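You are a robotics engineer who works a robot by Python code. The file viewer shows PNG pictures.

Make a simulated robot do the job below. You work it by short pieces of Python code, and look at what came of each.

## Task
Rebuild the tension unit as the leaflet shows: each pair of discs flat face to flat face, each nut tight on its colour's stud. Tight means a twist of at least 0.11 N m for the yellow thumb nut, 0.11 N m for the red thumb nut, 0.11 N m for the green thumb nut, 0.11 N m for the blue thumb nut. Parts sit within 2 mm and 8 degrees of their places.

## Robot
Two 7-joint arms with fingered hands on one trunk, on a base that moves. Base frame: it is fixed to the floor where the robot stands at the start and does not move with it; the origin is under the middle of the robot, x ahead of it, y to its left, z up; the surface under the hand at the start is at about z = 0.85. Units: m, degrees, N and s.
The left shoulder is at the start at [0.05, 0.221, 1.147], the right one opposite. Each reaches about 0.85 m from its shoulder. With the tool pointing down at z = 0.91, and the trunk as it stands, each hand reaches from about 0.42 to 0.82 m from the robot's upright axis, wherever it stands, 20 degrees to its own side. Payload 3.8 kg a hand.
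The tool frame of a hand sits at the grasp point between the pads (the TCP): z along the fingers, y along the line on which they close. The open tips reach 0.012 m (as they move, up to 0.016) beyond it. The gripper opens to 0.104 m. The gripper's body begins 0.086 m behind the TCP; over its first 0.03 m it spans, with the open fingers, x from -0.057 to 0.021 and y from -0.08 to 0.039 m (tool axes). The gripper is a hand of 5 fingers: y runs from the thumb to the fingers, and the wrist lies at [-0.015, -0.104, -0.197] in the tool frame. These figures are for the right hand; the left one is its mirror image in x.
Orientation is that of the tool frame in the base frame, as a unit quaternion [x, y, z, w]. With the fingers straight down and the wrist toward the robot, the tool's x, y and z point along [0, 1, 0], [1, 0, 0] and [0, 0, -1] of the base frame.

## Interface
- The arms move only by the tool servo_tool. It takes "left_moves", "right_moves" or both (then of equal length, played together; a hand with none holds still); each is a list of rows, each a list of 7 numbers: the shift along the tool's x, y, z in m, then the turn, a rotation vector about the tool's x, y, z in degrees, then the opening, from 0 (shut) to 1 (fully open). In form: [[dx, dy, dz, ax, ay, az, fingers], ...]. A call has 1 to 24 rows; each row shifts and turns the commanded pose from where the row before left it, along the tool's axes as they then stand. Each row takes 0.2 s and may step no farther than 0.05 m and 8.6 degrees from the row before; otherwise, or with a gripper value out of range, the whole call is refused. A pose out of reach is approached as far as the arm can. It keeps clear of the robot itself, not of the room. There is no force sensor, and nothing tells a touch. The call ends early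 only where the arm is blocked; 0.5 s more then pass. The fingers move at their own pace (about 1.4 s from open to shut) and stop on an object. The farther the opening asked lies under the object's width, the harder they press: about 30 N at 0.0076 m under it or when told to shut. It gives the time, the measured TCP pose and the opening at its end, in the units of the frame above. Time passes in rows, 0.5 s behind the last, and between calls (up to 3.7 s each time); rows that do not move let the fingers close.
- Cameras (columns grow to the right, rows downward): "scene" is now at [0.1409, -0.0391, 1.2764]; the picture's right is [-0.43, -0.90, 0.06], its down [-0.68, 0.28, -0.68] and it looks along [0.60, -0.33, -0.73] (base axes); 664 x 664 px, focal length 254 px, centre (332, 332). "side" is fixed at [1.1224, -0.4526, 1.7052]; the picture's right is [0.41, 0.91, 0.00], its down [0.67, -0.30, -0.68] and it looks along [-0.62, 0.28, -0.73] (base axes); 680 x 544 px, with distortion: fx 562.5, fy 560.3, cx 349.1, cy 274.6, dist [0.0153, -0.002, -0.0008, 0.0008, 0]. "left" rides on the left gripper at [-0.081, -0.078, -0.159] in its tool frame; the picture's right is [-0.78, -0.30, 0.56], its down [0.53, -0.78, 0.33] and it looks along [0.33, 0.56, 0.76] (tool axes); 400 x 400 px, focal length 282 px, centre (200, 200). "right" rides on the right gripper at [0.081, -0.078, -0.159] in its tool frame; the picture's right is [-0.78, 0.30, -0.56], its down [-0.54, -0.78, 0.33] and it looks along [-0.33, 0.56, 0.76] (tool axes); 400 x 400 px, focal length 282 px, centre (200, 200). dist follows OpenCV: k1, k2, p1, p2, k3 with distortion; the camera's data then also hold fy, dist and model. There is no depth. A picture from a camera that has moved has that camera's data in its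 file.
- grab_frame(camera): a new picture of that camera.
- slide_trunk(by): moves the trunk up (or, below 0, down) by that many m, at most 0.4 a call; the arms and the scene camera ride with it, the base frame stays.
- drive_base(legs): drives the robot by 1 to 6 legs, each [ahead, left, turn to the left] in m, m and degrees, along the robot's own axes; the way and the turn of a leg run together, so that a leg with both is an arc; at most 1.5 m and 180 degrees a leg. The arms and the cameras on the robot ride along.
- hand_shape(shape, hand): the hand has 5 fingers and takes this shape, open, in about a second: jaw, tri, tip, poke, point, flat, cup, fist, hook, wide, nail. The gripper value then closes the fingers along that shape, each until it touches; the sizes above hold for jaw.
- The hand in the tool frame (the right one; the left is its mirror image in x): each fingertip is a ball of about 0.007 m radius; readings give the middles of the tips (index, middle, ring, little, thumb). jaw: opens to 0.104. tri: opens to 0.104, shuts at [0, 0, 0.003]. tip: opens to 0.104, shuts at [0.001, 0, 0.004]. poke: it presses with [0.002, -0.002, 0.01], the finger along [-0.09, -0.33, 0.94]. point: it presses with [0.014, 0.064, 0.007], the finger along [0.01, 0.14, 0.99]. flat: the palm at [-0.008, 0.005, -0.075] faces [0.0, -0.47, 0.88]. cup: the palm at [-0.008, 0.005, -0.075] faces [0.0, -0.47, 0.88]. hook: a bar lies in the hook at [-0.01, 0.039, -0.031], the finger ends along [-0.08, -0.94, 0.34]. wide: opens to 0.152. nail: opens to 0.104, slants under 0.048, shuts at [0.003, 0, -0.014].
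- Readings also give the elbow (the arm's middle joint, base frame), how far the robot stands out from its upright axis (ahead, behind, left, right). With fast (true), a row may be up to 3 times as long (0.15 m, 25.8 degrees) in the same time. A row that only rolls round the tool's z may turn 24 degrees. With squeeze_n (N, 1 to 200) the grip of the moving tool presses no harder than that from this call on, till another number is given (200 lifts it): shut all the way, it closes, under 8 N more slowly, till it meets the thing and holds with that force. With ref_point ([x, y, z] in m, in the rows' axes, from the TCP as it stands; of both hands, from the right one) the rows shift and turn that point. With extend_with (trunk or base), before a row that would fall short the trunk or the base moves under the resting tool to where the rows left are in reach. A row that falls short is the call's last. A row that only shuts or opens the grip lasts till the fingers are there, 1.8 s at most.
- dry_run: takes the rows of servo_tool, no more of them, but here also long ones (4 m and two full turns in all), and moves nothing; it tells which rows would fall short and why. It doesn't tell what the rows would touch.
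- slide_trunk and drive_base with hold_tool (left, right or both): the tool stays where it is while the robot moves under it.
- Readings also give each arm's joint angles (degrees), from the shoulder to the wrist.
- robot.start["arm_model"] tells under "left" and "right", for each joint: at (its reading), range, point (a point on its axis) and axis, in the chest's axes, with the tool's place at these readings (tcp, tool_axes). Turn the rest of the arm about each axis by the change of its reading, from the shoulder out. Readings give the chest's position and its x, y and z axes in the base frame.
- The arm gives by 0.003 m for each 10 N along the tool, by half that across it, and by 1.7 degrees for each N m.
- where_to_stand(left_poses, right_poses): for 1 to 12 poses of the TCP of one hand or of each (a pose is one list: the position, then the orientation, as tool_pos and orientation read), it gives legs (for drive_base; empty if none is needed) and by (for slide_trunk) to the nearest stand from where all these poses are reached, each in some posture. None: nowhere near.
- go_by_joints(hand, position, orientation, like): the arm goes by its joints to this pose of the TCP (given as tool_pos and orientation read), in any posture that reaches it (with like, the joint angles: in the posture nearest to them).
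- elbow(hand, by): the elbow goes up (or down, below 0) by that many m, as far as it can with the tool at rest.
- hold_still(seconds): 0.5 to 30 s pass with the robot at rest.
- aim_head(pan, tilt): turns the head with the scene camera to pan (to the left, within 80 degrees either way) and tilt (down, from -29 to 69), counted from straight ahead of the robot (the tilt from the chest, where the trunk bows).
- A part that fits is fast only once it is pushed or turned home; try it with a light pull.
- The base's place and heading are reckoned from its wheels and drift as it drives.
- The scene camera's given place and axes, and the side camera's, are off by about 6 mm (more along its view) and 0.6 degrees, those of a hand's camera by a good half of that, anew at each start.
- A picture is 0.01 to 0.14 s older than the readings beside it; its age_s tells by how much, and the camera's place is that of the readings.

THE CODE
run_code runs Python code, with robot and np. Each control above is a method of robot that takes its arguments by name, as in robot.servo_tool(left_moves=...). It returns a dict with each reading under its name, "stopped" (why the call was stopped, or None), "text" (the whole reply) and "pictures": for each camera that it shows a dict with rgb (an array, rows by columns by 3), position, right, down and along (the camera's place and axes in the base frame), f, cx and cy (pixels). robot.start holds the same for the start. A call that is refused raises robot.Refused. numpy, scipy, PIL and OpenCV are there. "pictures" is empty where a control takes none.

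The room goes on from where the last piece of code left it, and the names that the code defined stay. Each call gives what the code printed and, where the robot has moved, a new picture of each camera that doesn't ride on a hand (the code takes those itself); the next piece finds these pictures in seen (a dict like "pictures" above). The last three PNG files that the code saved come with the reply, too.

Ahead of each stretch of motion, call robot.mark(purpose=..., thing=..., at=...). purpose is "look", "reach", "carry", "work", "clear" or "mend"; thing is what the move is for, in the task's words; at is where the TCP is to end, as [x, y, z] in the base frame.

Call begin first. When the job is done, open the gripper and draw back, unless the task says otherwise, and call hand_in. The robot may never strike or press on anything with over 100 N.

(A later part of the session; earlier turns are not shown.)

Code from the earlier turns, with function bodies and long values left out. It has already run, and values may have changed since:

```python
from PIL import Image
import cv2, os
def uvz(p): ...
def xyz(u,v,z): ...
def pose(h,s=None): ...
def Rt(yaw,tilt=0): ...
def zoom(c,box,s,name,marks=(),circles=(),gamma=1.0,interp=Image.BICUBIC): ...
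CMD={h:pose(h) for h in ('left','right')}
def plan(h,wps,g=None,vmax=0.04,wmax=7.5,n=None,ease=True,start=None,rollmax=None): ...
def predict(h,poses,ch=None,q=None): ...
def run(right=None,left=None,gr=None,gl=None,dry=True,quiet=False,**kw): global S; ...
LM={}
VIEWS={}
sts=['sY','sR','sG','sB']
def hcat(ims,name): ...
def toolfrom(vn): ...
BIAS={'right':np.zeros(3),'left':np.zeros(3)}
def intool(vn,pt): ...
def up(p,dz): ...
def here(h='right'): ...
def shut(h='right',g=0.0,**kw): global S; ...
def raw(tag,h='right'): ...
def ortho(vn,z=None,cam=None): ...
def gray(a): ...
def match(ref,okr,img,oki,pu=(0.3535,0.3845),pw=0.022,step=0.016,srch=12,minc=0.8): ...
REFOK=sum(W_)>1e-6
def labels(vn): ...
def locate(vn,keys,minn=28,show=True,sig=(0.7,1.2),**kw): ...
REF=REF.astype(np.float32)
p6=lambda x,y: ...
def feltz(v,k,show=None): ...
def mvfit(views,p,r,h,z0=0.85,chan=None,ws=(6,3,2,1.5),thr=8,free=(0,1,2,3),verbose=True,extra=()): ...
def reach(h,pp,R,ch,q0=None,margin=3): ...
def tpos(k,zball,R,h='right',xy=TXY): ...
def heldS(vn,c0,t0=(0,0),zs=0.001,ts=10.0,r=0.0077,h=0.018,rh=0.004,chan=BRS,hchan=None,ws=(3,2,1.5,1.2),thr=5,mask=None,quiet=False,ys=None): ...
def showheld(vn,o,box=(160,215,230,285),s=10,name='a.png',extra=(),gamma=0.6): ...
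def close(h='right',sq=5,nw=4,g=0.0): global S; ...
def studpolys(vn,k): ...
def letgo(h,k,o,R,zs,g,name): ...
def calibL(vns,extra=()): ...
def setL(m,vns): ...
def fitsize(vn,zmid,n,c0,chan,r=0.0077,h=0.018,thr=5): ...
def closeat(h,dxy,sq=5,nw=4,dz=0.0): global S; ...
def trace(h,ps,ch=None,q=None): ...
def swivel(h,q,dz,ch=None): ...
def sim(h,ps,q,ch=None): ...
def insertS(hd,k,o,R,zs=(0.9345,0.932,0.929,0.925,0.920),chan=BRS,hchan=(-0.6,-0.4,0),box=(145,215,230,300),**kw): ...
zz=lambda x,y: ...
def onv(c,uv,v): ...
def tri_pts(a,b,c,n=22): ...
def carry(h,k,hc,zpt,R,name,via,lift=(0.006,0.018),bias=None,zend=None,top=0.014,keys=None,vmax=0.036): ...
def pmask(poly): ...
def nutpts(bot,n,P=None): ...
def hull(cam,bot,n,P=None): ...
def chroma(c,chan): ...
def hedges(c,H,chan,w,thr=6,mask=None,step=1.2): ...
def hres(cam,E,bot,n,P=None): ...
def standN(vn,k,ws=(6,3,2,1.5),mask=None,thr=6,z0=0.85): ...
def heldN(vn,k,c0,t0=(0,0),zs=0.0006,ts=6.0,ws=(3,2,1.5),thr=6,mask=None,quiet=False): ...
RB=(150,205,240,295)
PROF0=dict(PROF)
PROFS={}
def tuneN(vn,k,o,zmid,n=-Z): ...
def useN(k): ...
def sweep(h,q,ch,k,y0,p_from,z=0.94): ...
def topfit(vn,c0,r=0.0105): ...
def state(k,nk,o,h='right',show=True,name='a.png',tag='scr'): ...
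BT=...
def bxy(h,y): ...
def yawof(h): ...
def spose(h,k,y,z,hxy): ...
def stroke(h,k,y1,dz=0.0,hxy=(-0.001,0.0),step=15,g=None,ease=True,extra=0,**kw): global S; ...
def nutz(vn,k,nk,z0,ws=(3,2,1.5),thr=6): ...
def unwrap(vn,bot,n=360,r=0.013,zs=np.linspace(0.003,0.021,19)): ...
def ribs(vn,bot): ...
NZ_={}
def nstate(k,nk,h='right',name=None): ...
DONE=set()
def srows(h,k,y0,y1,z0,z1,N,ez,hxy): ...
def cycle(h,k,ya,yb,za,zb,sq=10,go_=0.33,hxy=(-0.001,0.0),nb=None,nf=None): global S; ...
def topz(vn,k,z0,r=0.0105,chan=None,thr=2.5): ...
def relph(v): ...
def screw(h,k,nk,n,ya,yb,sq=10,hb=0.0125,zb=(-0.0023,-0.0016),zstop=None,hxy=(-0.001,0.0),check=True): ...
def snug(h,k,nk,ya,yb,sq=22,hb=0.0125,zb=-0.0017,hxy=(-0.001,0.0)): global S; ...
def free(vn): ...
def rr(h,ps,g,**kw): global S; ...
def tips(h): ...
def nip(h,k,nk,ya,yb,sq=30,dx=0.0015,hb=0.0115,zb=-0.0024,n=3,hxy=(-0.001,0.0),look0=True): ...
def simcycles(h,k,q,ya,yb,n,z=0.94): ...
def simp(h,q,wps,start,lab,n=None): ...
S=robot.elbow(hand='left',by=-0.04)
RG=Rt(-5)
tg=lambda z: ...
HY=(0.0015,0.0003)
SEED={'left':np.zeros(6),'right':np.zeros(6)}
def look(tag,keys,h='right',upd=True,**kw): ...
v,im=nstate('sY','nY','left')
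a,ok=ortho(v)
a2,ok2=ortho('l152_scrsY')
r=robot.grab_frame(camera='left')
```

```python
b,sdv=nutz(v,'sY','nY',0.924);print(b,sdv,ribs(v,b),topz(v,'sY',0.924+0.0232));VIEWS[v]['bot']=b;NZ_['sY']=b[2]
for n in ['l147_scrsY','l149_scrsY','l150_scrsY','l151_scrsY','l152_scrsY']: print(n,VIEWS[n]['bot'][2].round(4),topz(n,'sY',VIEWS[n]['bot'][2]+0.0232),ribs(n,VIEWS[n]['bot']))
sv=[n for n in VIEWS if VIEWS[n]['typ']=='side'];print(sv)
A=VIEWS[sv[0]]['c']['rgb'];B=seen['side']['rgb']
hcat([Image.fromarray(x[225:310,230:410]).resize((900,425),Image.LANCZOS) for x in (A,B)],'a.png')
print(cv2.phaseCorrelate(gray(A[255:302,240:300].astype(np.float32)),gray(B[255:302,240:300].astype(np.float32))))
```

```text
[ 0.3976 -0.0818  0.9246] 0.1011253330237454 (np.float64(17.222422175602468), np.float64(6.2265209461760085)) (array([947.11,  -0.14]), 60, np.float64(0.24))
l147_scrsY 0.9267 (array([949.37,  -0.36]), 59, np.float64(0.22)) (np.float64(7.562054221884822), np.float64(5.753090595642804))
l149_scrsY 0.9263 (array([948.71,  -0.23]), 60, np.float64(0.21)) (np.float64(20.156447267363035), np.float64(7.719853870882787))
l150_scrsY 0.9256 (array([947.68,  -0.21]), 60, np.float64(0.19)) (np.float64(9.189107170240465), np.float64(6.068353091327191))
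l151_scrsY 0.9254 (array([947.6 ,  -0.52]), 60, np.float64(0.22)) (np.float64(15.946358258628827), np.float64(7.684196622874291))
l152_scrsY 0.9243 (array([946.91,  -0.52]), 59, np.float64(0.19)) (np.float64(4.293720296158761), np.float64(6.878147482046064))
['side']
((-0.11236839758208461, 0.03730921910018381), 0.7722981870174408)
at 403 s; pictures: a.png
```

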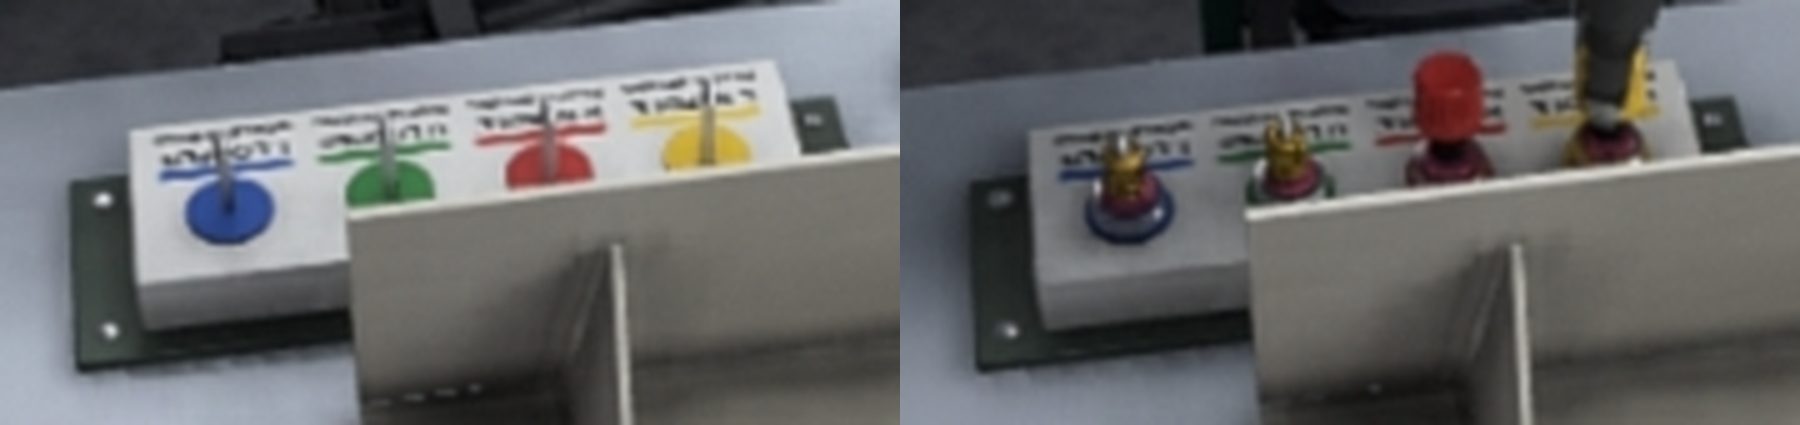

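```python
def look(tag,keys,h='right',upd=True,**kw):
    vn=raw(tag,h);b=locate(vn,keys,**kw)
    if len(VIEWS[vn]['pts'])<3 and any(k in sts for k in keys):
        best=(len(VIEWS[vn]['pts']),VIEWS[vn]['noise'].copy())
        for rz in (0,20,40):
            for a,b_ in ((1.5,0),(3,0),(0,3),(-2,0),(0,-2)):
                VIEWS[vn]['noise']=np.r_[a,b_,0,0,0,rz];n=labels(vn)
                if n>best[0]: best=(n,VIEWS[vn]['noise'].copy())
        VIEWS[vn]['noise']=best[1];kw=dict(kw,sig=(2,10)) if best[1][5] else kw;b=locate(vn,keys,**kw);print('   seeded',best)
    if upd: BIAS[h]=b
    return vn
shut('left',0.33)
v1,i1=nstate('sY','nY','left');print(topz(v1,'sY',NZ_['sY']+0.0232))
zc=0.924+0.012+0.0035-0.0015
ps=srows('left','sY',-195,20,CMD['left'][0][2],zc,10,0.17,HY);print(predict('left',ps))
rr('left',ps+[ps[-1]],[0.33]*10+[0.0],squeeze_n=10)
v2,i2=nstate('sY','nY','left');print(topz(v2,'sY',NZ_['sY']+0.0232),tips('left'),S['left_joint angles'])
stroke('left','sY',-36,dz=-0.0002,hxy=HY,extra=1)
v3,i3=nstate('sY','nY','left');print(topz(v3,'sY',NZ_['sY']+0.0232),tips('left'),free(v3))
hcat([i1,i2,i3],'a.png')
```

```text
t 404.9 w 0.0333 [-0.0087, 0.0244, 0.0041] [0.0081, 0.025, 0.0048] [0.0001, -0.0259, 0.0025] None
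l156_scrsY t 404.9 yaw 165.1 lab 4 toolz 0.9402 bias [3.4 1.3 1.9] rot [ 0.16 -0.09  0.11] w 0.0333 | nut z 0.9237 side -0.1 rib 14.1 rel 6.5 amp 6.3 stud in tool [2.2 2.9]
(array([946.18,  -0.29]), 60, np.float64(0.23))
(array([  2.,  15., -55., 117., -26., -95.,  72.]), np.float64(0.0001), (np.float64(0.041), 'wrist'))
l157_scrsY t 408.8 yaw 20.0 lab 7 toolz 0.9405 bias [ 1.2 -1.   2.5] rot [-0.05 -0.13 -0.04] w 0.0171 | nut z 0.9230 side 0.2 rib 13.9 rel 16.4 amp 2.6 stud in tool [ 1.9 -0.3]
(array([946.16,   0.38]), 56, np.float64(0.21)) [[-9.9, 14.7, 3.7], [8.6, 15.4, 3.7], [-0.2, -19.8, 2.9]] [1.8, 16.1, -55.3, 117.8, -25.7, -95.2, 71.9]
l158_scrsY t 410.2 yaw -34.5 lab 11 toolz 0.9408 bias [ 1.  -0.1  3. ] rot [-0.11 -0.25  1.48] w 0.0167 | nut z 0.9234 side 0.1 rib 6.3 rel 18.3 amp 1.9 stud in tool [ 0.9 -0.7]
(array([946.61,   0.03]), 59, np.float64(0.18)) [[-9.9, 14.7, 3.7], [8.1, 14.1, 4.4], [-0.2, -19.8, 2.9]] (array([ 0.5,  0.8, -3. ]), array([-0.14, -0.28,  1.49]), 11, ['sG', 'sB'])
at 410 s; pictures: scene, side
```

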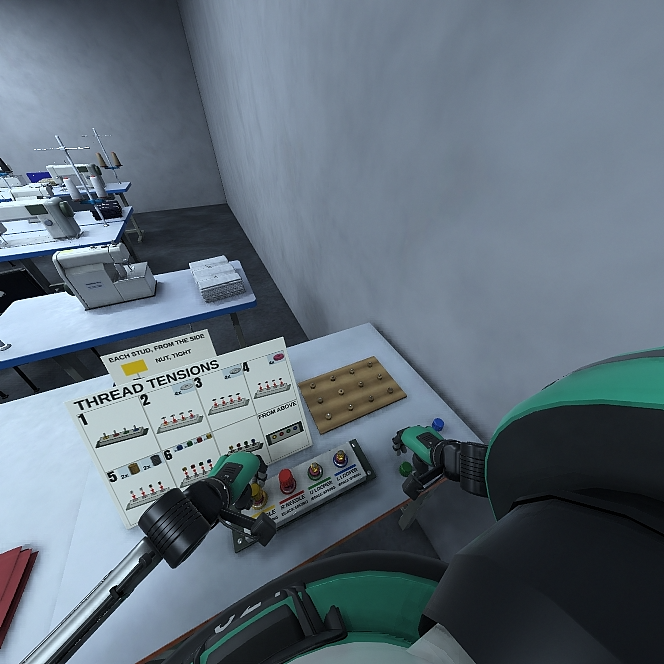

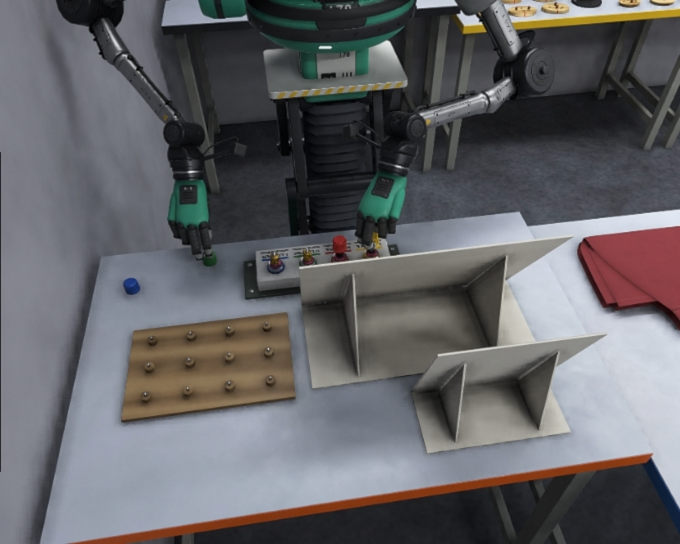

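```python
ims=[i2,i3];ph0=relph(v3)
for y in (-92,-148,-195):
    stroke('left','sY',y,dz=-0.00015,hxy=HY,extra=2)
    v,im=nstate('sY','nY','left');ph=relph(v);sl=(ph-ph0+5)%22.5-5;ph0=ph;ims.append(im)
    print('   slip %.1f'%sl,topz(v,'sY',NZ_['sY']+0.0232)[0],tips('left'),free(v)[:2])
    if abs(sl)>4: break
hcat([i.resize((450,450)) for i in ims],'a.png')
```

```text
l159_scrsY t 411.6 yaw -91.7 lab 15 toolz 0.9413 bias [0.5 0.6 3.6] rot [-0.13 -0.24  0.25] w 0.0166 | nut z 0.9236 side 0.3 rib 20.7 rel 22.5 amp 2.3 stud in tool [0.7 0.3]
   slip 4.2 [946.39   0.3 ] [[-9.9, 14.7, 3.7], [7.9, 15.0, 4.6], [0.2, -18.5, 2.8]] (array([ 0.8, -0.6, -3.3]), array([-0.07,  0.1 ,  0.26]))
at 412 s; pictures: scene, side, a.png
```

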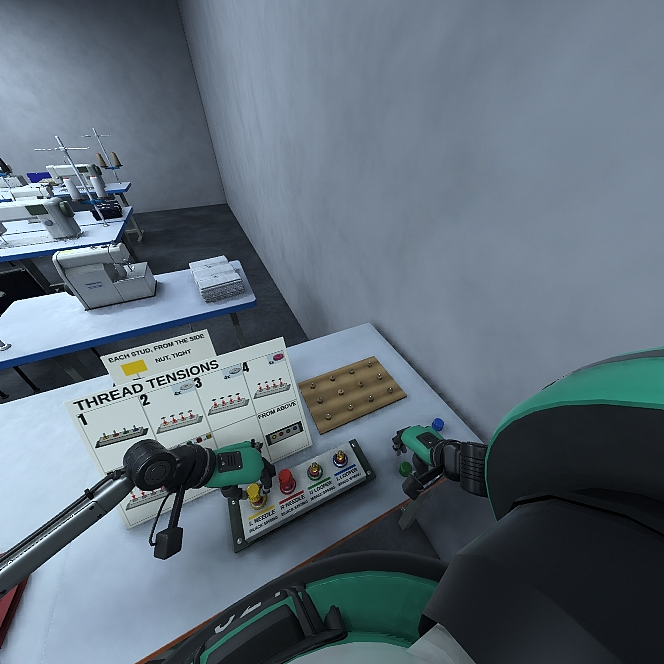

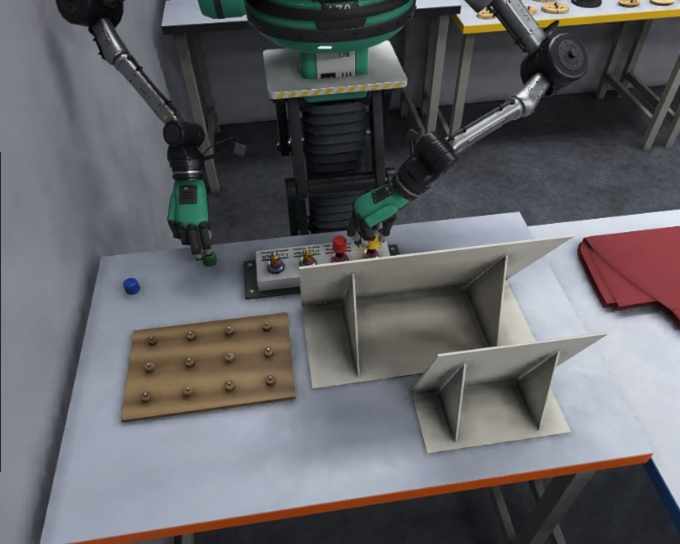

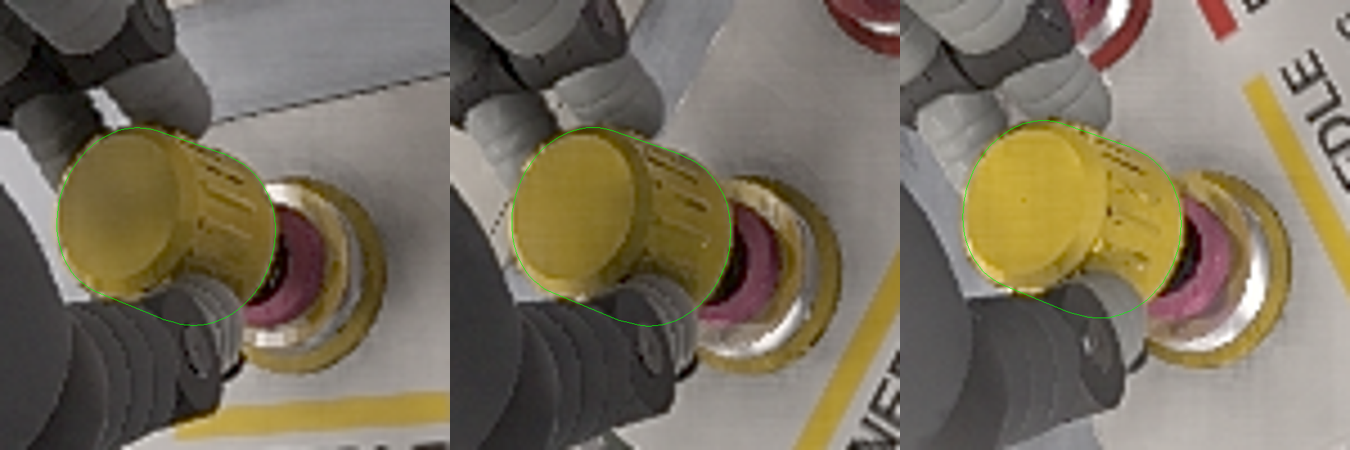

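```python
ims=[im]
for y in (-148,-195):
    stroke('left','sY',y,dz=0,hxy=HY,extra=2)
    v,im=nstate('sY','nY','left');ph=relph(v);sl=(ph-ph0+5)%22.5-5;ph0=ph;ims.append(im)
    print('   slip %.1f'%sl,topz(v,'sY',NZ_['sY']+0.0232)[0],tips('left'),free(v)[:2])
    if abs(sl)>5.5: break
hcat([i.resize((550,550)) for i in ims],'a.png')
```

```text
l160_scrsY t 413.1 yaw -148.0 lab 3 toolz 0.9406 bias [0.9 0.3 3. ] rot [-0.16 -0.03  0.  ] w 0.0173 | nut z 0.9243 side 0.0 rib 7.4 rel 20.4 amp 4.0 stud in tool [0.5 0.5]
   slip -2.1 [946.47  -0.08] [[-8.0, 15.9, 4.1], [9.1, 14.8, 3.5], [0.2, -18.5, 2.8]] (array([ 0. , -1.2, -3.5]), array([-0.12, -0.06,  0.22]))
l161_scrsY t 414.5 yaw 165.3 lab 4 toolz 0.9403 bias [ 1.2 -0.1  2.7] rot [-0.09 -0.05  0.27] w 0.0176 | nut z 0.9234 side 0.1 rib 8.6 rel 0.8 amp 8.3 stud in tool [0.3 1.1]
   slip 2.9 [945.93  -0.35] [[-8.0, 15.9, 4.1], [9.1, 14.8, 3.5], [-1.1, -17.9, 2.9]] (array([-0.1, -0.7, -2.7]), array([-0.21, -0.34,  0.33]))
at 415 s; pictures: scene, side, a.png
```

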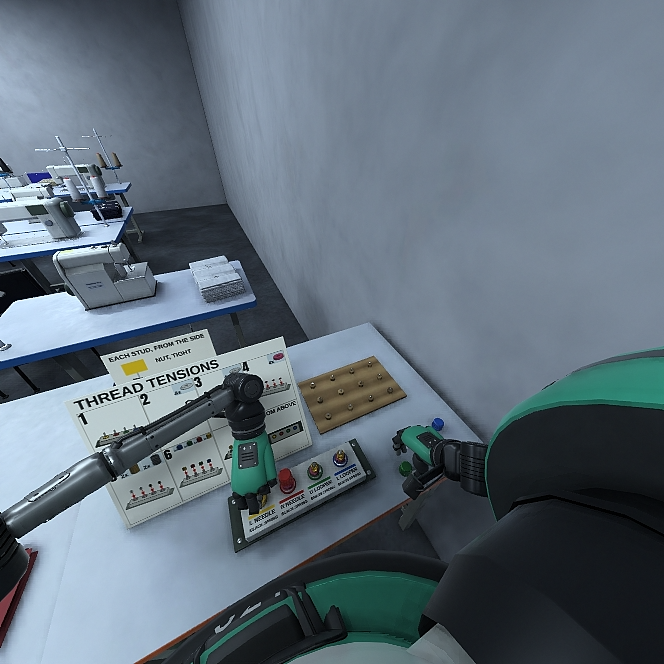

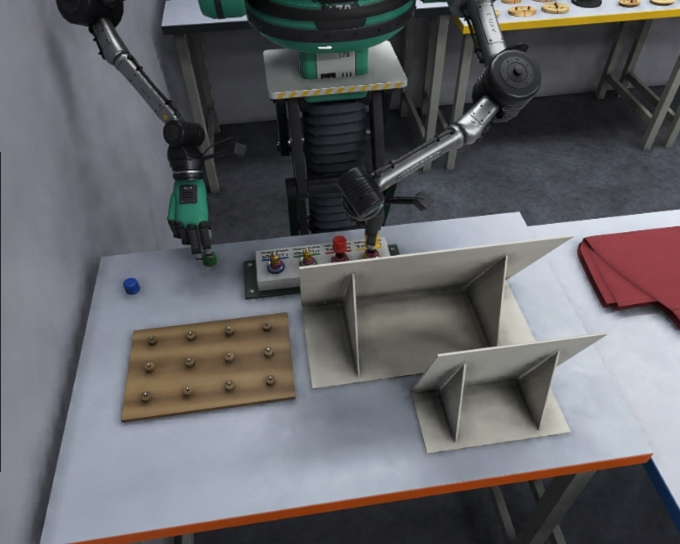

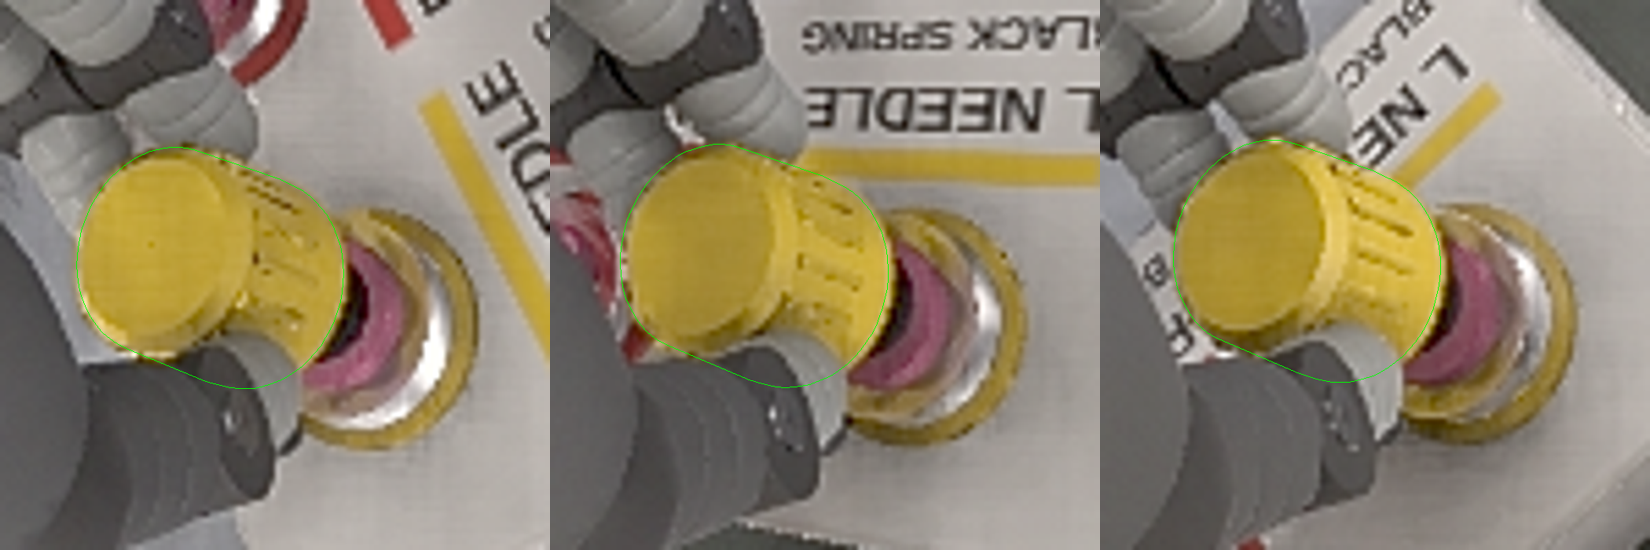

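```python
vr=[n for n in VIEWS if 'scrsR' in n and 'bot' in VIEWS[n]]
for n in vr[-12:]: print(n,VIEWS[n]['bot'][2].round(4),np.round(np.array(VIEWS[n]['S']['right_fingertips'])[[0,1,4]]*1e3,1).tolist())
useN('nR');print([topz(n,'sR',0.9467)[0][0] for n in vr[-5:]]);useN('nY')
def steps(h,k,nk,ya,ys,zb,hxy,sq=10,hb=0.012,lim=5.5,regrip=True):
    ims=[]
    if regrip:
        zc=NZ_[k]+hb+0.0035-zb;y0=yawof(h);nb=int(np.ceil(abs(ya-y0)/21.6))
        ps=[CMD[h]]+srows(h,k,y0,ya,CMD[h][0][2],zc,nb,0.17,hxy);q,e,cl=predict(h,ps);assert cl[0]>0.015 and e<0.002
        rr(h,ps+[ps[-1]],[0.33]*(nb+1)+[0.0],squeeze_n=sq)
    v,im=nstate(k,nk,h);ph0=relph(v);ims.append(im);print('   ',topz(v,k,NZ_[k]+0.0232)[0],tips(h),S[h+'_joint angles'])
    for y in ys:
        stroke(h,k,y,dz=-0.0001,hxy=hxy,extra=1)
        v,im=nstate(k,nk,h);ph=relph(v);sl=(ph-ph0+5)%22.5-5;ph0=ph;ims.append(im);t=tips(h)
        print('   slip %.1f'%sl,topz(v,k,NZ_[k]+0.0232)[0],t,free(v)[:2])
        if abs(sl)>lim or abs(t[2][0])>2.5: break
    hcat([i.resize((400,400)) for i in ims],'a.png')
steps('left','sY','nY',20,(-36,-92,-148,-195),0.002,HY)
```

```text
r129_scrsR 0.9233 [[9.3, 14.6, 4.3], [-8.7, 15.8, 4.0], [1.1, -17.0, 3.0]]
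r130_scrsR 0.9232 [[9.3, 12.8, 2.6], [-4.3, 16.6, 4.3], [-3.0, -18.0, 2.3]]
r131_scrsR 0.9232 [[11.3, 14.7, 2.5], [-7.9, 15.3, 4.5], [-2.1, -16.3, 1.8]]
r132_scrsR 0.9235 [[6.0, 16.4, 4.3], [-8.0, 11.7, 3.0], [-0.5, -16.3, 2.1]]
r133_scrsR 0.9235 [[9.4, 15.4, 3.0], [-6.2, 12.7, 2.5], [-2.9, -17.5, 2.0]]
r134_scrsR 0.9235 [[9.4, 15.4, 3.0], [-6.2, 12.7, 2.5], [-2.9, -17.5, 2.0]]
r135_scrsR 0.9234 [[8.3, 14.8, 3.8], [-8.9, 15.7, 3.9], [0.0, -17.5, 2.3]]
r136_scrsR 0.9234 [[8.8, 13.1, 2.8], [-5.8, 17.4, 3.8], [-9.3, -15.8, 1.9]]
r137_scrsR 0.9236 [[9.0, 27.7, 3.8], [-9.3, 27.7, 3.3], [-0.2, -29.5, 2.8]]
r138_scrsR 0.9234 [[9.4, 13.7, 4.1], [-7.8, 13.7, 4.0], [0.9, -18.5, 2.2]]
r139_scrsR 0.9232 [[11.6, 12.0, 4.1], [-7.0, 16.3, 4.0], [-6.5, -17.5, 2.5]]
r140_scrsR 0.9235 [[9.5, 26.8, 4.1], [-8.1, 27.0, 4.4], [-0.6, -29.5, 2.8]]
[np.float64(946.37), np.float64(946.52), np.float64(946.25), np.float64(945.97), np.float64(946.31)]
l162_scrsY t 419.6 yaw 20.0 lab 7 toolz 0.9389 bias [2.  0.  1.9] rot [-0.12 -0.13 -0.03] w 0.0214 | nut z 0.9225 side 0.2 rib 10.5 rel 13.1 amp 3.1 stud in tool [ 1.2 -1.4]
    [945.74   0.24] [[-9.6, 14.5, 4.5], [8.0, 14.8, 4.3], [0.0, -21.2, 1.6]] [-0.1, 15.1, -53.7, 117.5, -27.1, -93.8, 70.5]
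l163_scrsY t 421.2 yaw -35.9 lab 11 toolz 0.9395 bias [1.5 0.1 2.7] rot [ 0.11 -0.19  0.11] w 0.0192 | nut z 0.9231 side 0.0 rib 5.5 rel 18.9 amp 2.4 stud in tool [ 0.5 -1. ]
   slip 5.8 [945.99   0.04] [[-7.9, 15.2, 3.6], [9.9, 11.3, 2.6], [0.5, -20.3, 2.6]] (array([ 0.8,  1.1, -2.8]), array([ 0.15, -0.25,  0.13]))
at 421 s; pictures: scene, side, a.png
```

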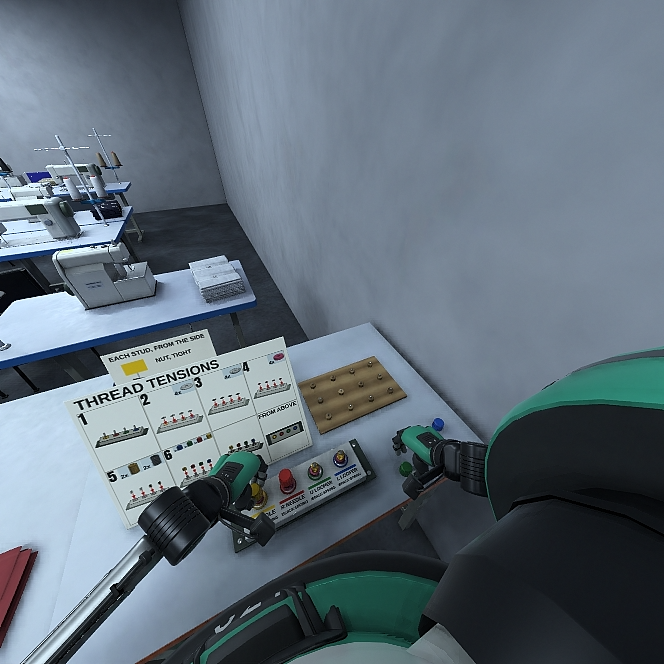

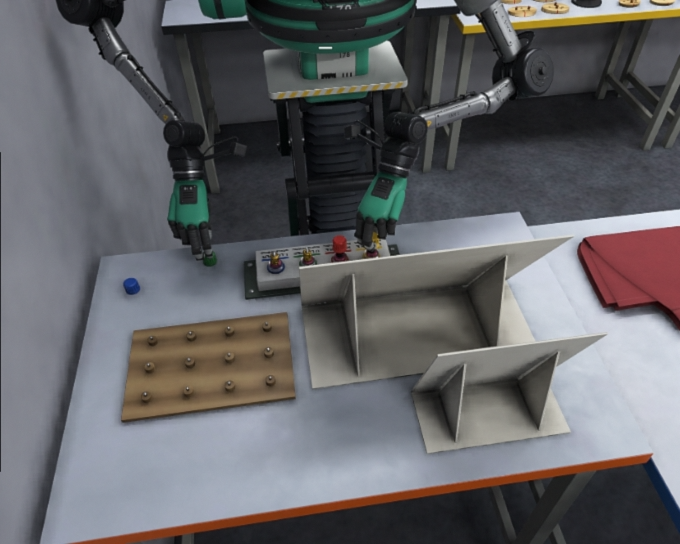

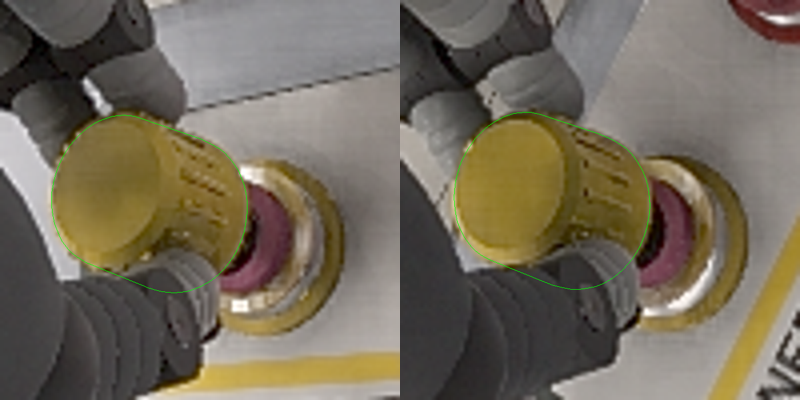

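```python
steps('left','sY','nY',20,(-92,-148,-195),0.002,HY,regrip=False)
```

```text
l164_scrsY t 421.2 yaw -35.9 lab 11 toolz 0.9395 bias [1.5 0.1 2.7] rot [ 0.11 -0.19  0.11] w 0.0192 | nut z 0.9231 side 0.1 rib 5.3 rel 18.7 amp 2.3 stud in tool [ 0.5 -1. ]
    [946.01   0.06] [[-7.9, 15.2, 3.6], [9.9, 11.3, 2.6], [0.5, -20.3, 2.6]] [11.1, 38.4, -56.1, 123.8, 12.1, -62.9, 30.0]
l165_scrsY t 422.8 yaw -91.6 lab 15 toolz 0.9400 bias [ 7.6 -0.1  3.3] rot [-0.21 -0.27  0.38] w 0.0145 | nut z 0.9238 side 0.0 rib 4.1 rel 5.7 amp 2.1 stud in tool [-6.5 -0.2]
   slip 9.5 [946.2   -0.09] [[-8.3, 16.3, 5.1], [9.1, 8.1, 2.8], [3.5, -15.0, 2.0]] (array([ 7.2, -0.3, -3.8]), array([-0.23, -0.57,  0.41]))
at 423 s; pictures: scene, side, a.png
```

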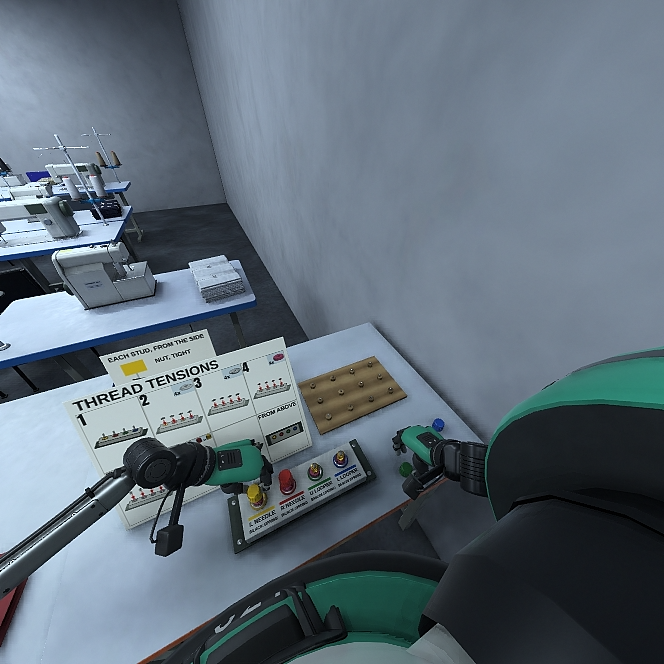

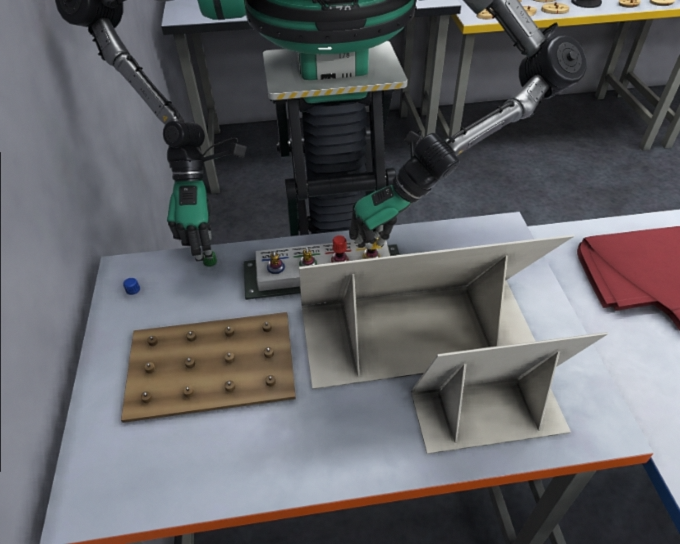

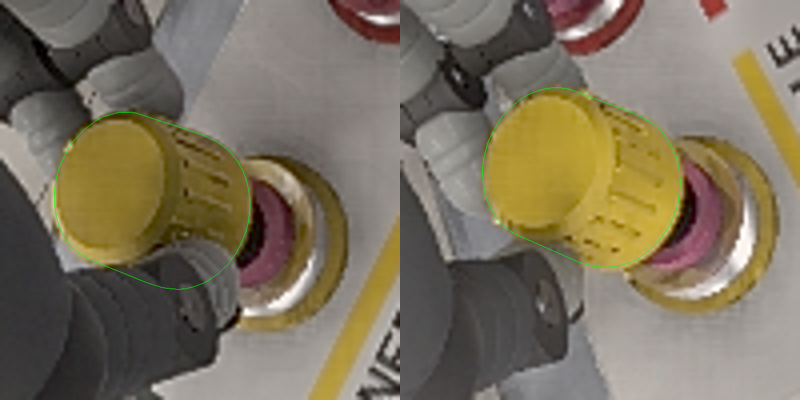

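```python
BT['left']=[(-200,1.5,1.0),(-148,0.9,0.5),(-92,0.6,0.5),(-36,1.2,0),(20,1.2,-0.6)]
NZ_['sY']=0.9233
robot.mark(purpose='work',thing='tighten the yellow thumb nut',at=[float(x) for x in np.round(np.r_[LM['sY']['c'][:2],0.938],3)])
shut('left',0.36)
v0,i0=nstate('sY','nY','left');print(free(v0))
ia,ib=nip('left','sY','nY',-82,-106,sq=25,dx=-0.003,zb=0.002,hxy=(0.001,0.0003))
hcat([i.resize((550,550)) for i in (i0,ia,ib)],'a.png')
```

```text
t 424.3 w 0.04 [-0.0074, 0.0259, 0.0045] [0.0092, 0.0263, 0.0027] [-0.0002, -0.0268, 0.0027] None
l166_scrsY t 424.3 yaw -91.9 lab 15 toolz 0.9396 bias [0.8 1.4 2.9] rot [ 0.02 -0.07  0.13] w 0.04 | nut z 0.9233 side 0.3 rib 3.0 rel 4.9 amp 2.8 stud in tool [0.4 1.1]
(array([ 0.4, -1.6, -3.6]), array([ 0.08, -0.34,  0.16]), 15, ['sG', 'sB'])
l167_scrsY t 426.6 yaw -82.0 lab 15 toolz 0.9388 bias [1.1 1.5 2.5] rot [ 0.15 -0.02 -0.03] w 0.0182 | nut z 0.9233 side 0.2 rib 3.4 rel 17.9 amp 1.6 stud in tool [0.5 1.4]
     [[-8.3, 16.4, 2.5], [9.4, 15.0, 4.1], [0.3, -17.9, 1.7]]
l168_scrsY t 427.9 yaw -105.4 lab 15 toolz 0.9389 bias [6.2 0.  2.6] rot [-0.21 -0.31  0.63] w 0.0178 | nut z 0.9231 side 0.0 rib 0.5 rel 15.9 amp 2.9 stud in tool [-1.5  1.4]
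     [[-7.1, 18.5, 3.2], [10.2, 13.0, 2.6], [-5.9, -16.1, 1.9]] (array([ 5.4, -1.6, -3.3]), array([-0.35, -0.96,  0.66])) read [ 5.9 -2.3 -2.2]
at 428 s; pictures: scene, side, a.png
```

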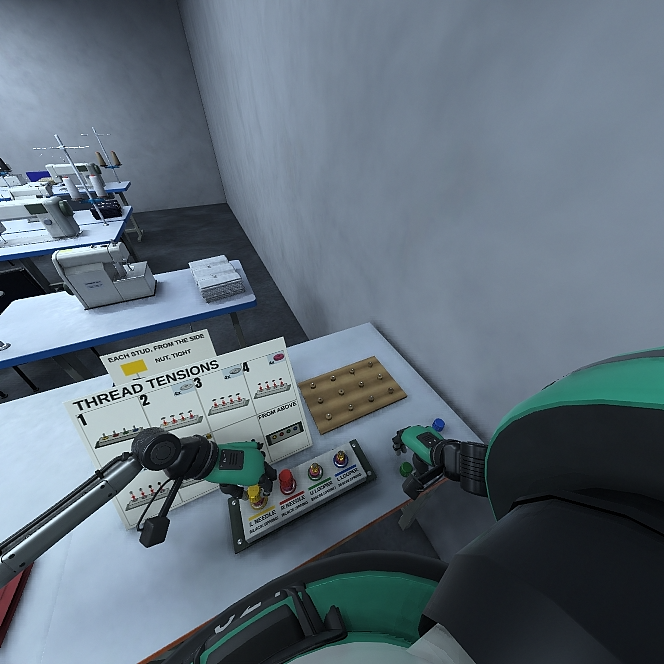

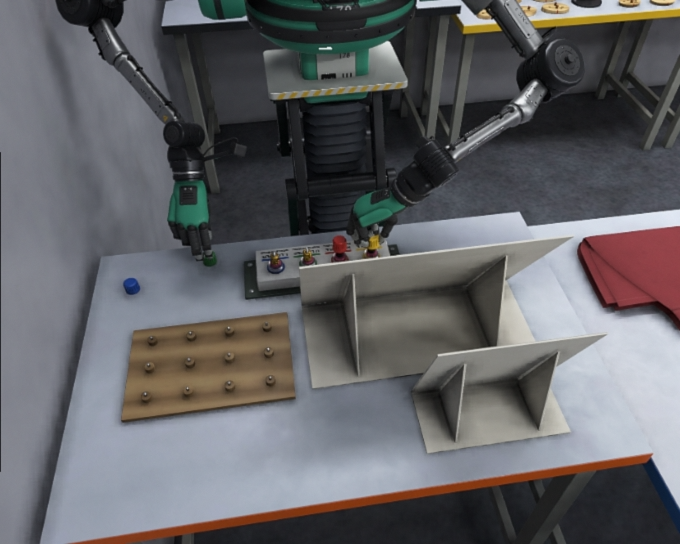

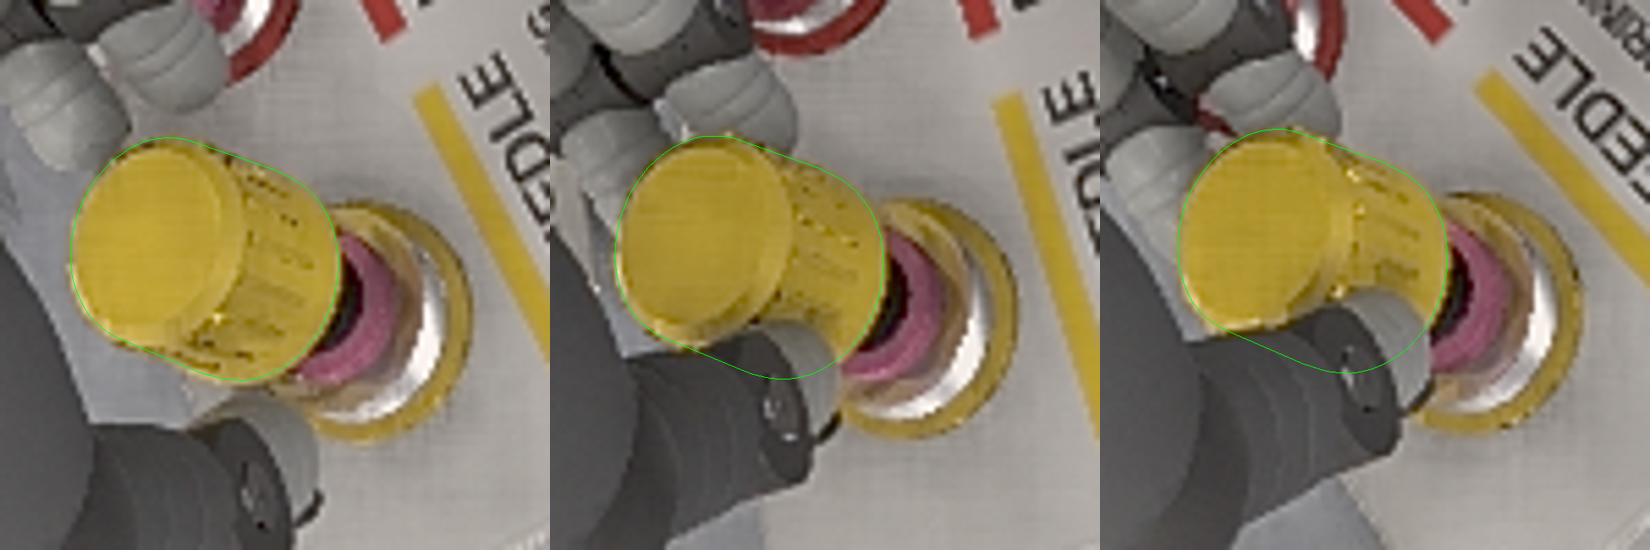

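```python
shut('left',0.39)
v1,i1=nstate('sY','nY','left');print(free(v1));i1.save('a.png')
```

```text
t 429.9 w 0.0414 [-0.0081, 0.0272, 0.0038] [0.0086, 0.0277, 0.0043] [-0.0003, -0.0295, 0.0038] None
l169_scrsY t 429.9 yaw -105.8 lab 15 toolz 0.9395 bias [1.8 1.8 3.2] rot [ 0.02 -0.19  0.17] w 0.0414 | nut z 0.9228 side 0.2 rib 2.2 rel 18.1 amp 2.9 stud in tool [3.2 1.9]
(array([ 0.8, -2.2, -3.9]), array([ 0.01, -0.6 ,  0.19]), 15, ['sB'])
at 430 s; pictures: scene, side, a.png
```

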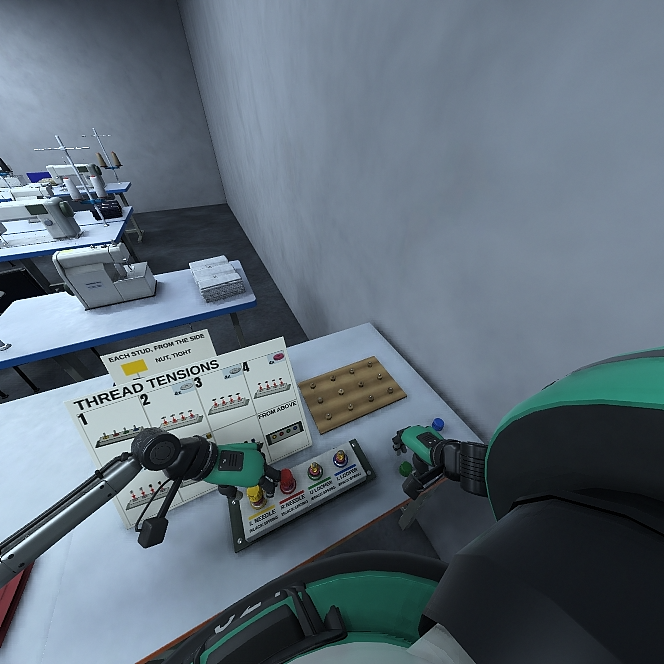

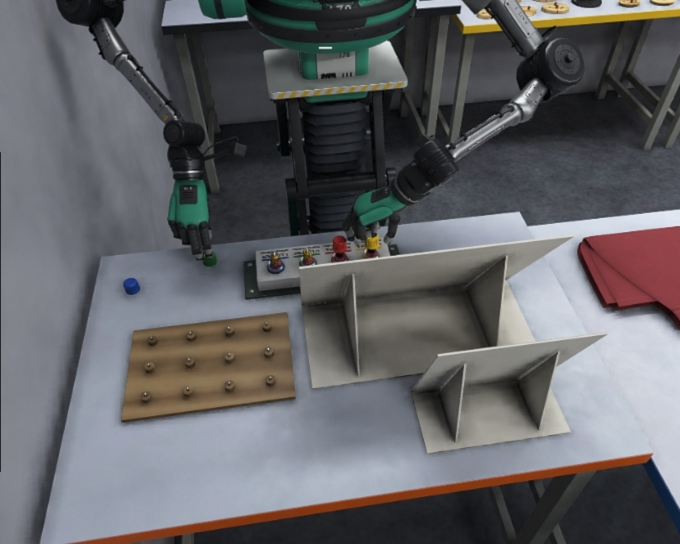

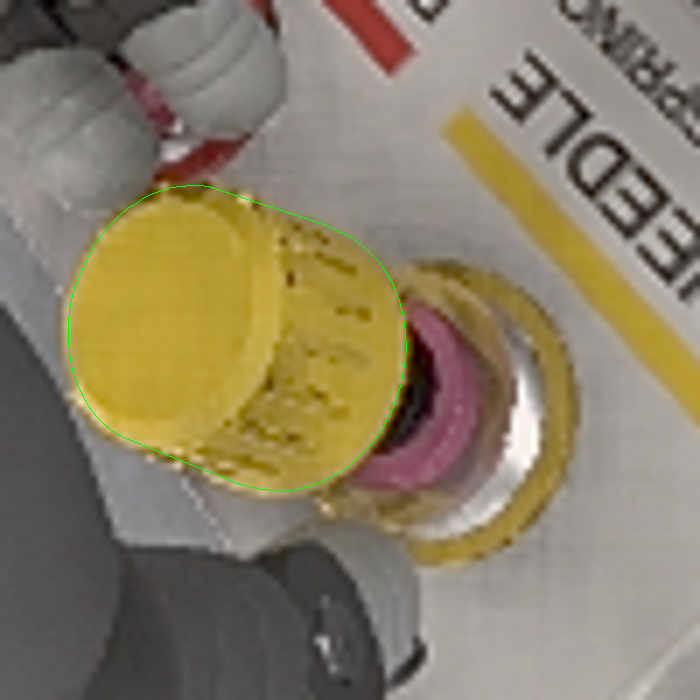

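```python
DONE.add('sY')
p0,R0=CMD['left']
end=xyz(0.34,0.27,1.0)
ps=[(up(p0,d),R0) for d in (0.007,0.02)]
ps+=plan('left',[(up(p0,0.045)+xyz(-0.004,0.012,0),Rt(-100)),(xyz(0.37,0.15,1.0),Rt(-72)),(end,Rt(-45))],start=ps[-1],vmax=0.036)
print(len(ps),predict('left',ps))
robot.mark(purpose='clear',thing='yellow thumb nut',at=[float(x) for x in np.round(end,3)])
run(left=ps,gl=0.39)
useN('nG')
print([k for k in LM]);print(uvz(LM['nG']['c']),uvz(CMD['right'][0]))
```

```text
12 (array([ 20., 106., -67., 139.,  58., -13.,   6.]), np.float64(0.0001), (np.float64(0.102), 'wrist'))
left t 432.9 uvz [0.3409 0.2713 1.0038] err mm [0.9 1.3 3.8] deg [-0.11 -0.03 -0.15] w 0.0413 q [19.6, 107.1, -65.8, 138.7, 61.9, -11.6, 2.3]
['A1', 'B1', 'F1', 'A2', 'B2', 'F2', 'A3', 'B3', 'F3', 'A4', 'B4', 'F4', 'sY', 'sR', 'sG', 'sB', 'D', 'pA1', 'pA2', 'pA3', 'pA4', 'pB1', 'pB2', 'pB3', 'pB4', 'pF1', 'pF2', 'pF4', 'pF3', 'bn', 'bf', 'kn', 'kf', 'nR', 'nG', 'nB', 'nY']
[ 0.3268 -0.3058  0.872 ] [ 0.3257 -0.3056  0.902 ]
at 433 s; pictures: scene, side
```

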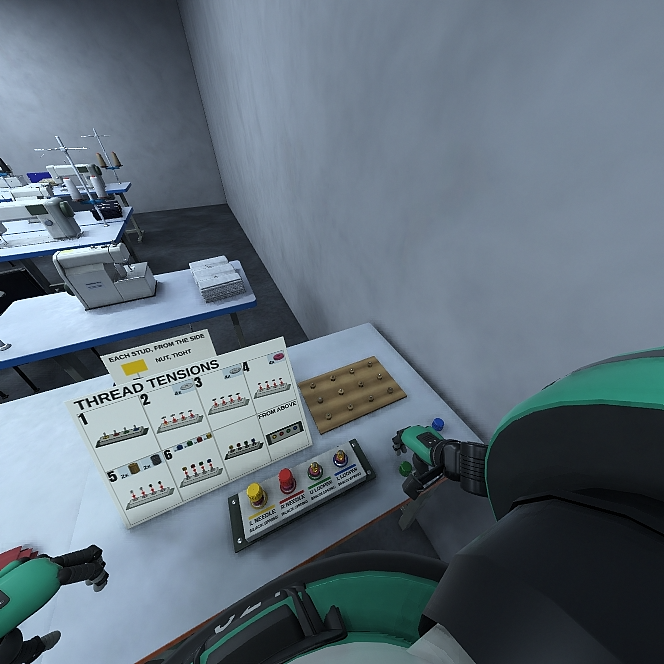

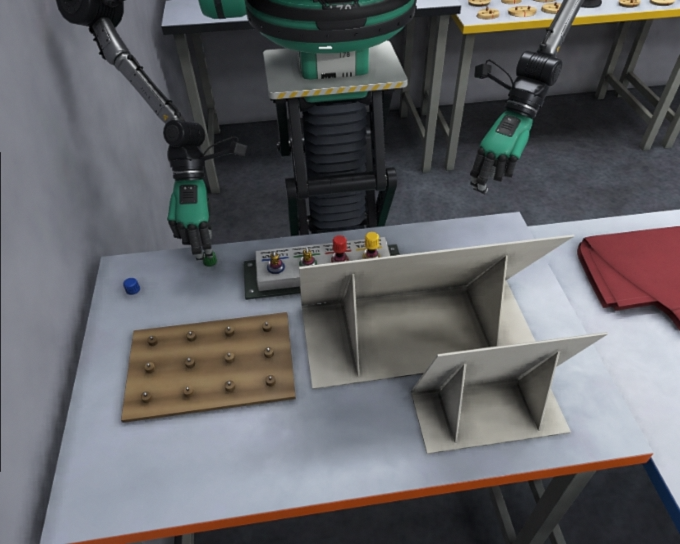

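```python
print([n for n in VIEWS if n[0]=='r'][-6:])
vn=raw('nG','right');cp,cR=CMD['right'];p,R=toolfrom(vn);print(uvz(p),uvz(p-cp)*1e3,yawof('right'))
c,poly=standN(vn,'nG')
im=zoom(VIEWS[vn]['c'],(0,0,400,400),2.5,'a.png',circles=[poly],gamma=0.7)
```

```text
['r135_scrsR', 'r136_scrsR', 'r137_scrsR', 'r138_scrsR', 'r139_scrsR', 'r140_scrsR']
[ 0.3278 -0.304   0.8999] [ 2.1417  1.6548 -2.1   ] -5.0
nG [ 0.3271 -0.3064] was [ 0.3268 -0.3058] inl 91 105 mean -0.01
Traceback (most recent call last):
  File "code199", line 4, in <module>
    im=zoom(VIEWS[vn]['c'],(0,0,400,400),2.5,'a.png',circles=[poly],gamma=0.7)
  File "code13", line 10, in zoom
    im=Image.fromarray((255*a**gamma).astype(np.uint8)).crop(box);im=im.resize((im.width*s,im.height*s),interp)
                                                                     ~~~~~~~~~^^^^^^^^^^^^^^^^^^^^^^^^^^^^^^^^^
TypeError: 'float' object cannot be interpreted as an integer
at 433 s; pictures: none, as the robot has not moved
```

```python
im=zoom(VIEWS[vn]['c'],(0,0,400,400),2,'a.png',circles=[poly],gamma=0.7)
print(uvz(pose('right')[0]-cp)*1e3, intool(vn,c)*1e3, PROFS.keys(), PROFS.get('nR'),PROFS.get('nY'),PROF0)
```

```text
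[ 2.1417  1.6548 -2.1   ] [-2.4513 -0.4745 27.9   ] dict_keys(['nR', 'nY']) {'rb': np.float64(0.014210221276633602), 'hb': 0.003, 'rt': np.float64(0.012665513996293936), 'h': np.float64(0.02335367965735432), 'ch': 0.002, 'rtop': np.float64(0.010665513996293936)} {'rb': np.float64(0.014097186069263423), 'hb': 0.003, 'rt': np.float64(0.012805933373868551), 'h': np.float64(0.023573451538323662), 'ch': 0.002, 'rtop': np.float64(0.010805933373868551)} {'rb': np.float64(0.013729973112707326), 'hb': 0.003, 'rt': np.float64(0.012424843868382366), 'h': np.float64(0.024096222945974674), 'ch': 0.002, 'rtop': np.float64(0.010463688735782463)}
at 433 s; pictures: a.png
```

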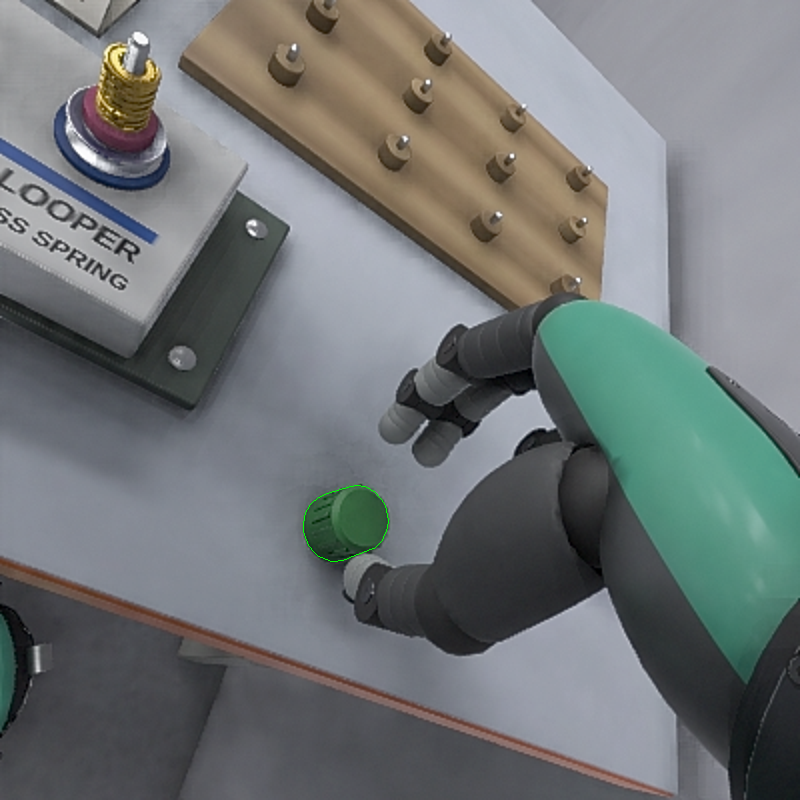

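```python
LM['nG']['c']=c;BIAS['right']=pose('right')[0]-CMD['right'][0]
t=tpos('nG',0.864,RG,'right',xy=(-0.0005,0.0008));p0=here('right')
robot.mark(purpose='reach',thing='green thumb nut',at=[float(x) for x in np.round(t+BIAS['right'],3)])
ps=[(np.r_[0.4*p0[:2]+0.6*t[:2],p0[2]-0.008],RG),(up(t,0.013),RG),(up(t,0.004),RG),(t,RG)]
print(predict('right',ps))
run(right=ps)
vn=raw('nG','right');o=heldN(vn,'nG',(-0.0005,0.0008,0.8675-0.862),zs=0.0004,ts=1)
tuneN(vn,'nG',o,pose('right')[0][2]-0.8618);useN('nG')
o=heldN(vn,'nG',o['mid'],zs=0.0004,ts=1)
showheld(vn,o,box=RB)
```

```text
(array([-55.,  54.,  -1., 126.,  -8., -38.,  64.]), np.float64(0.0001), (np.float64(0.05), 'fing'))
right t 434.2 uvz [ 0.3239 -0.3076  0.8679] err mm [-0.4 -0.2 -1.7] deg [0.03 0.16 0.26] w 0.0417 q [-55.1, 53.2, -1.4, 126.1, -7.9, -37.6, 63.7]
mid [0.0001 0.0023 0.0054] bot [0.0001 0.0021 0.0174] n [ 0.001   0.0126 -0.9999] tilt 0.7 inl 96 116 med -0.04
nG [-0.2  2.6] [13.75 12.38 24.69] 0.21
mid [0.0001 0.0023 0.0055] bot [-0.      0.0023  0.0178] n [ 0.0093  0.0028 -1.    ] tilt 0.6 inl 100 117 med 0.05
at 434 s; pictures: scene, side, a.png
```

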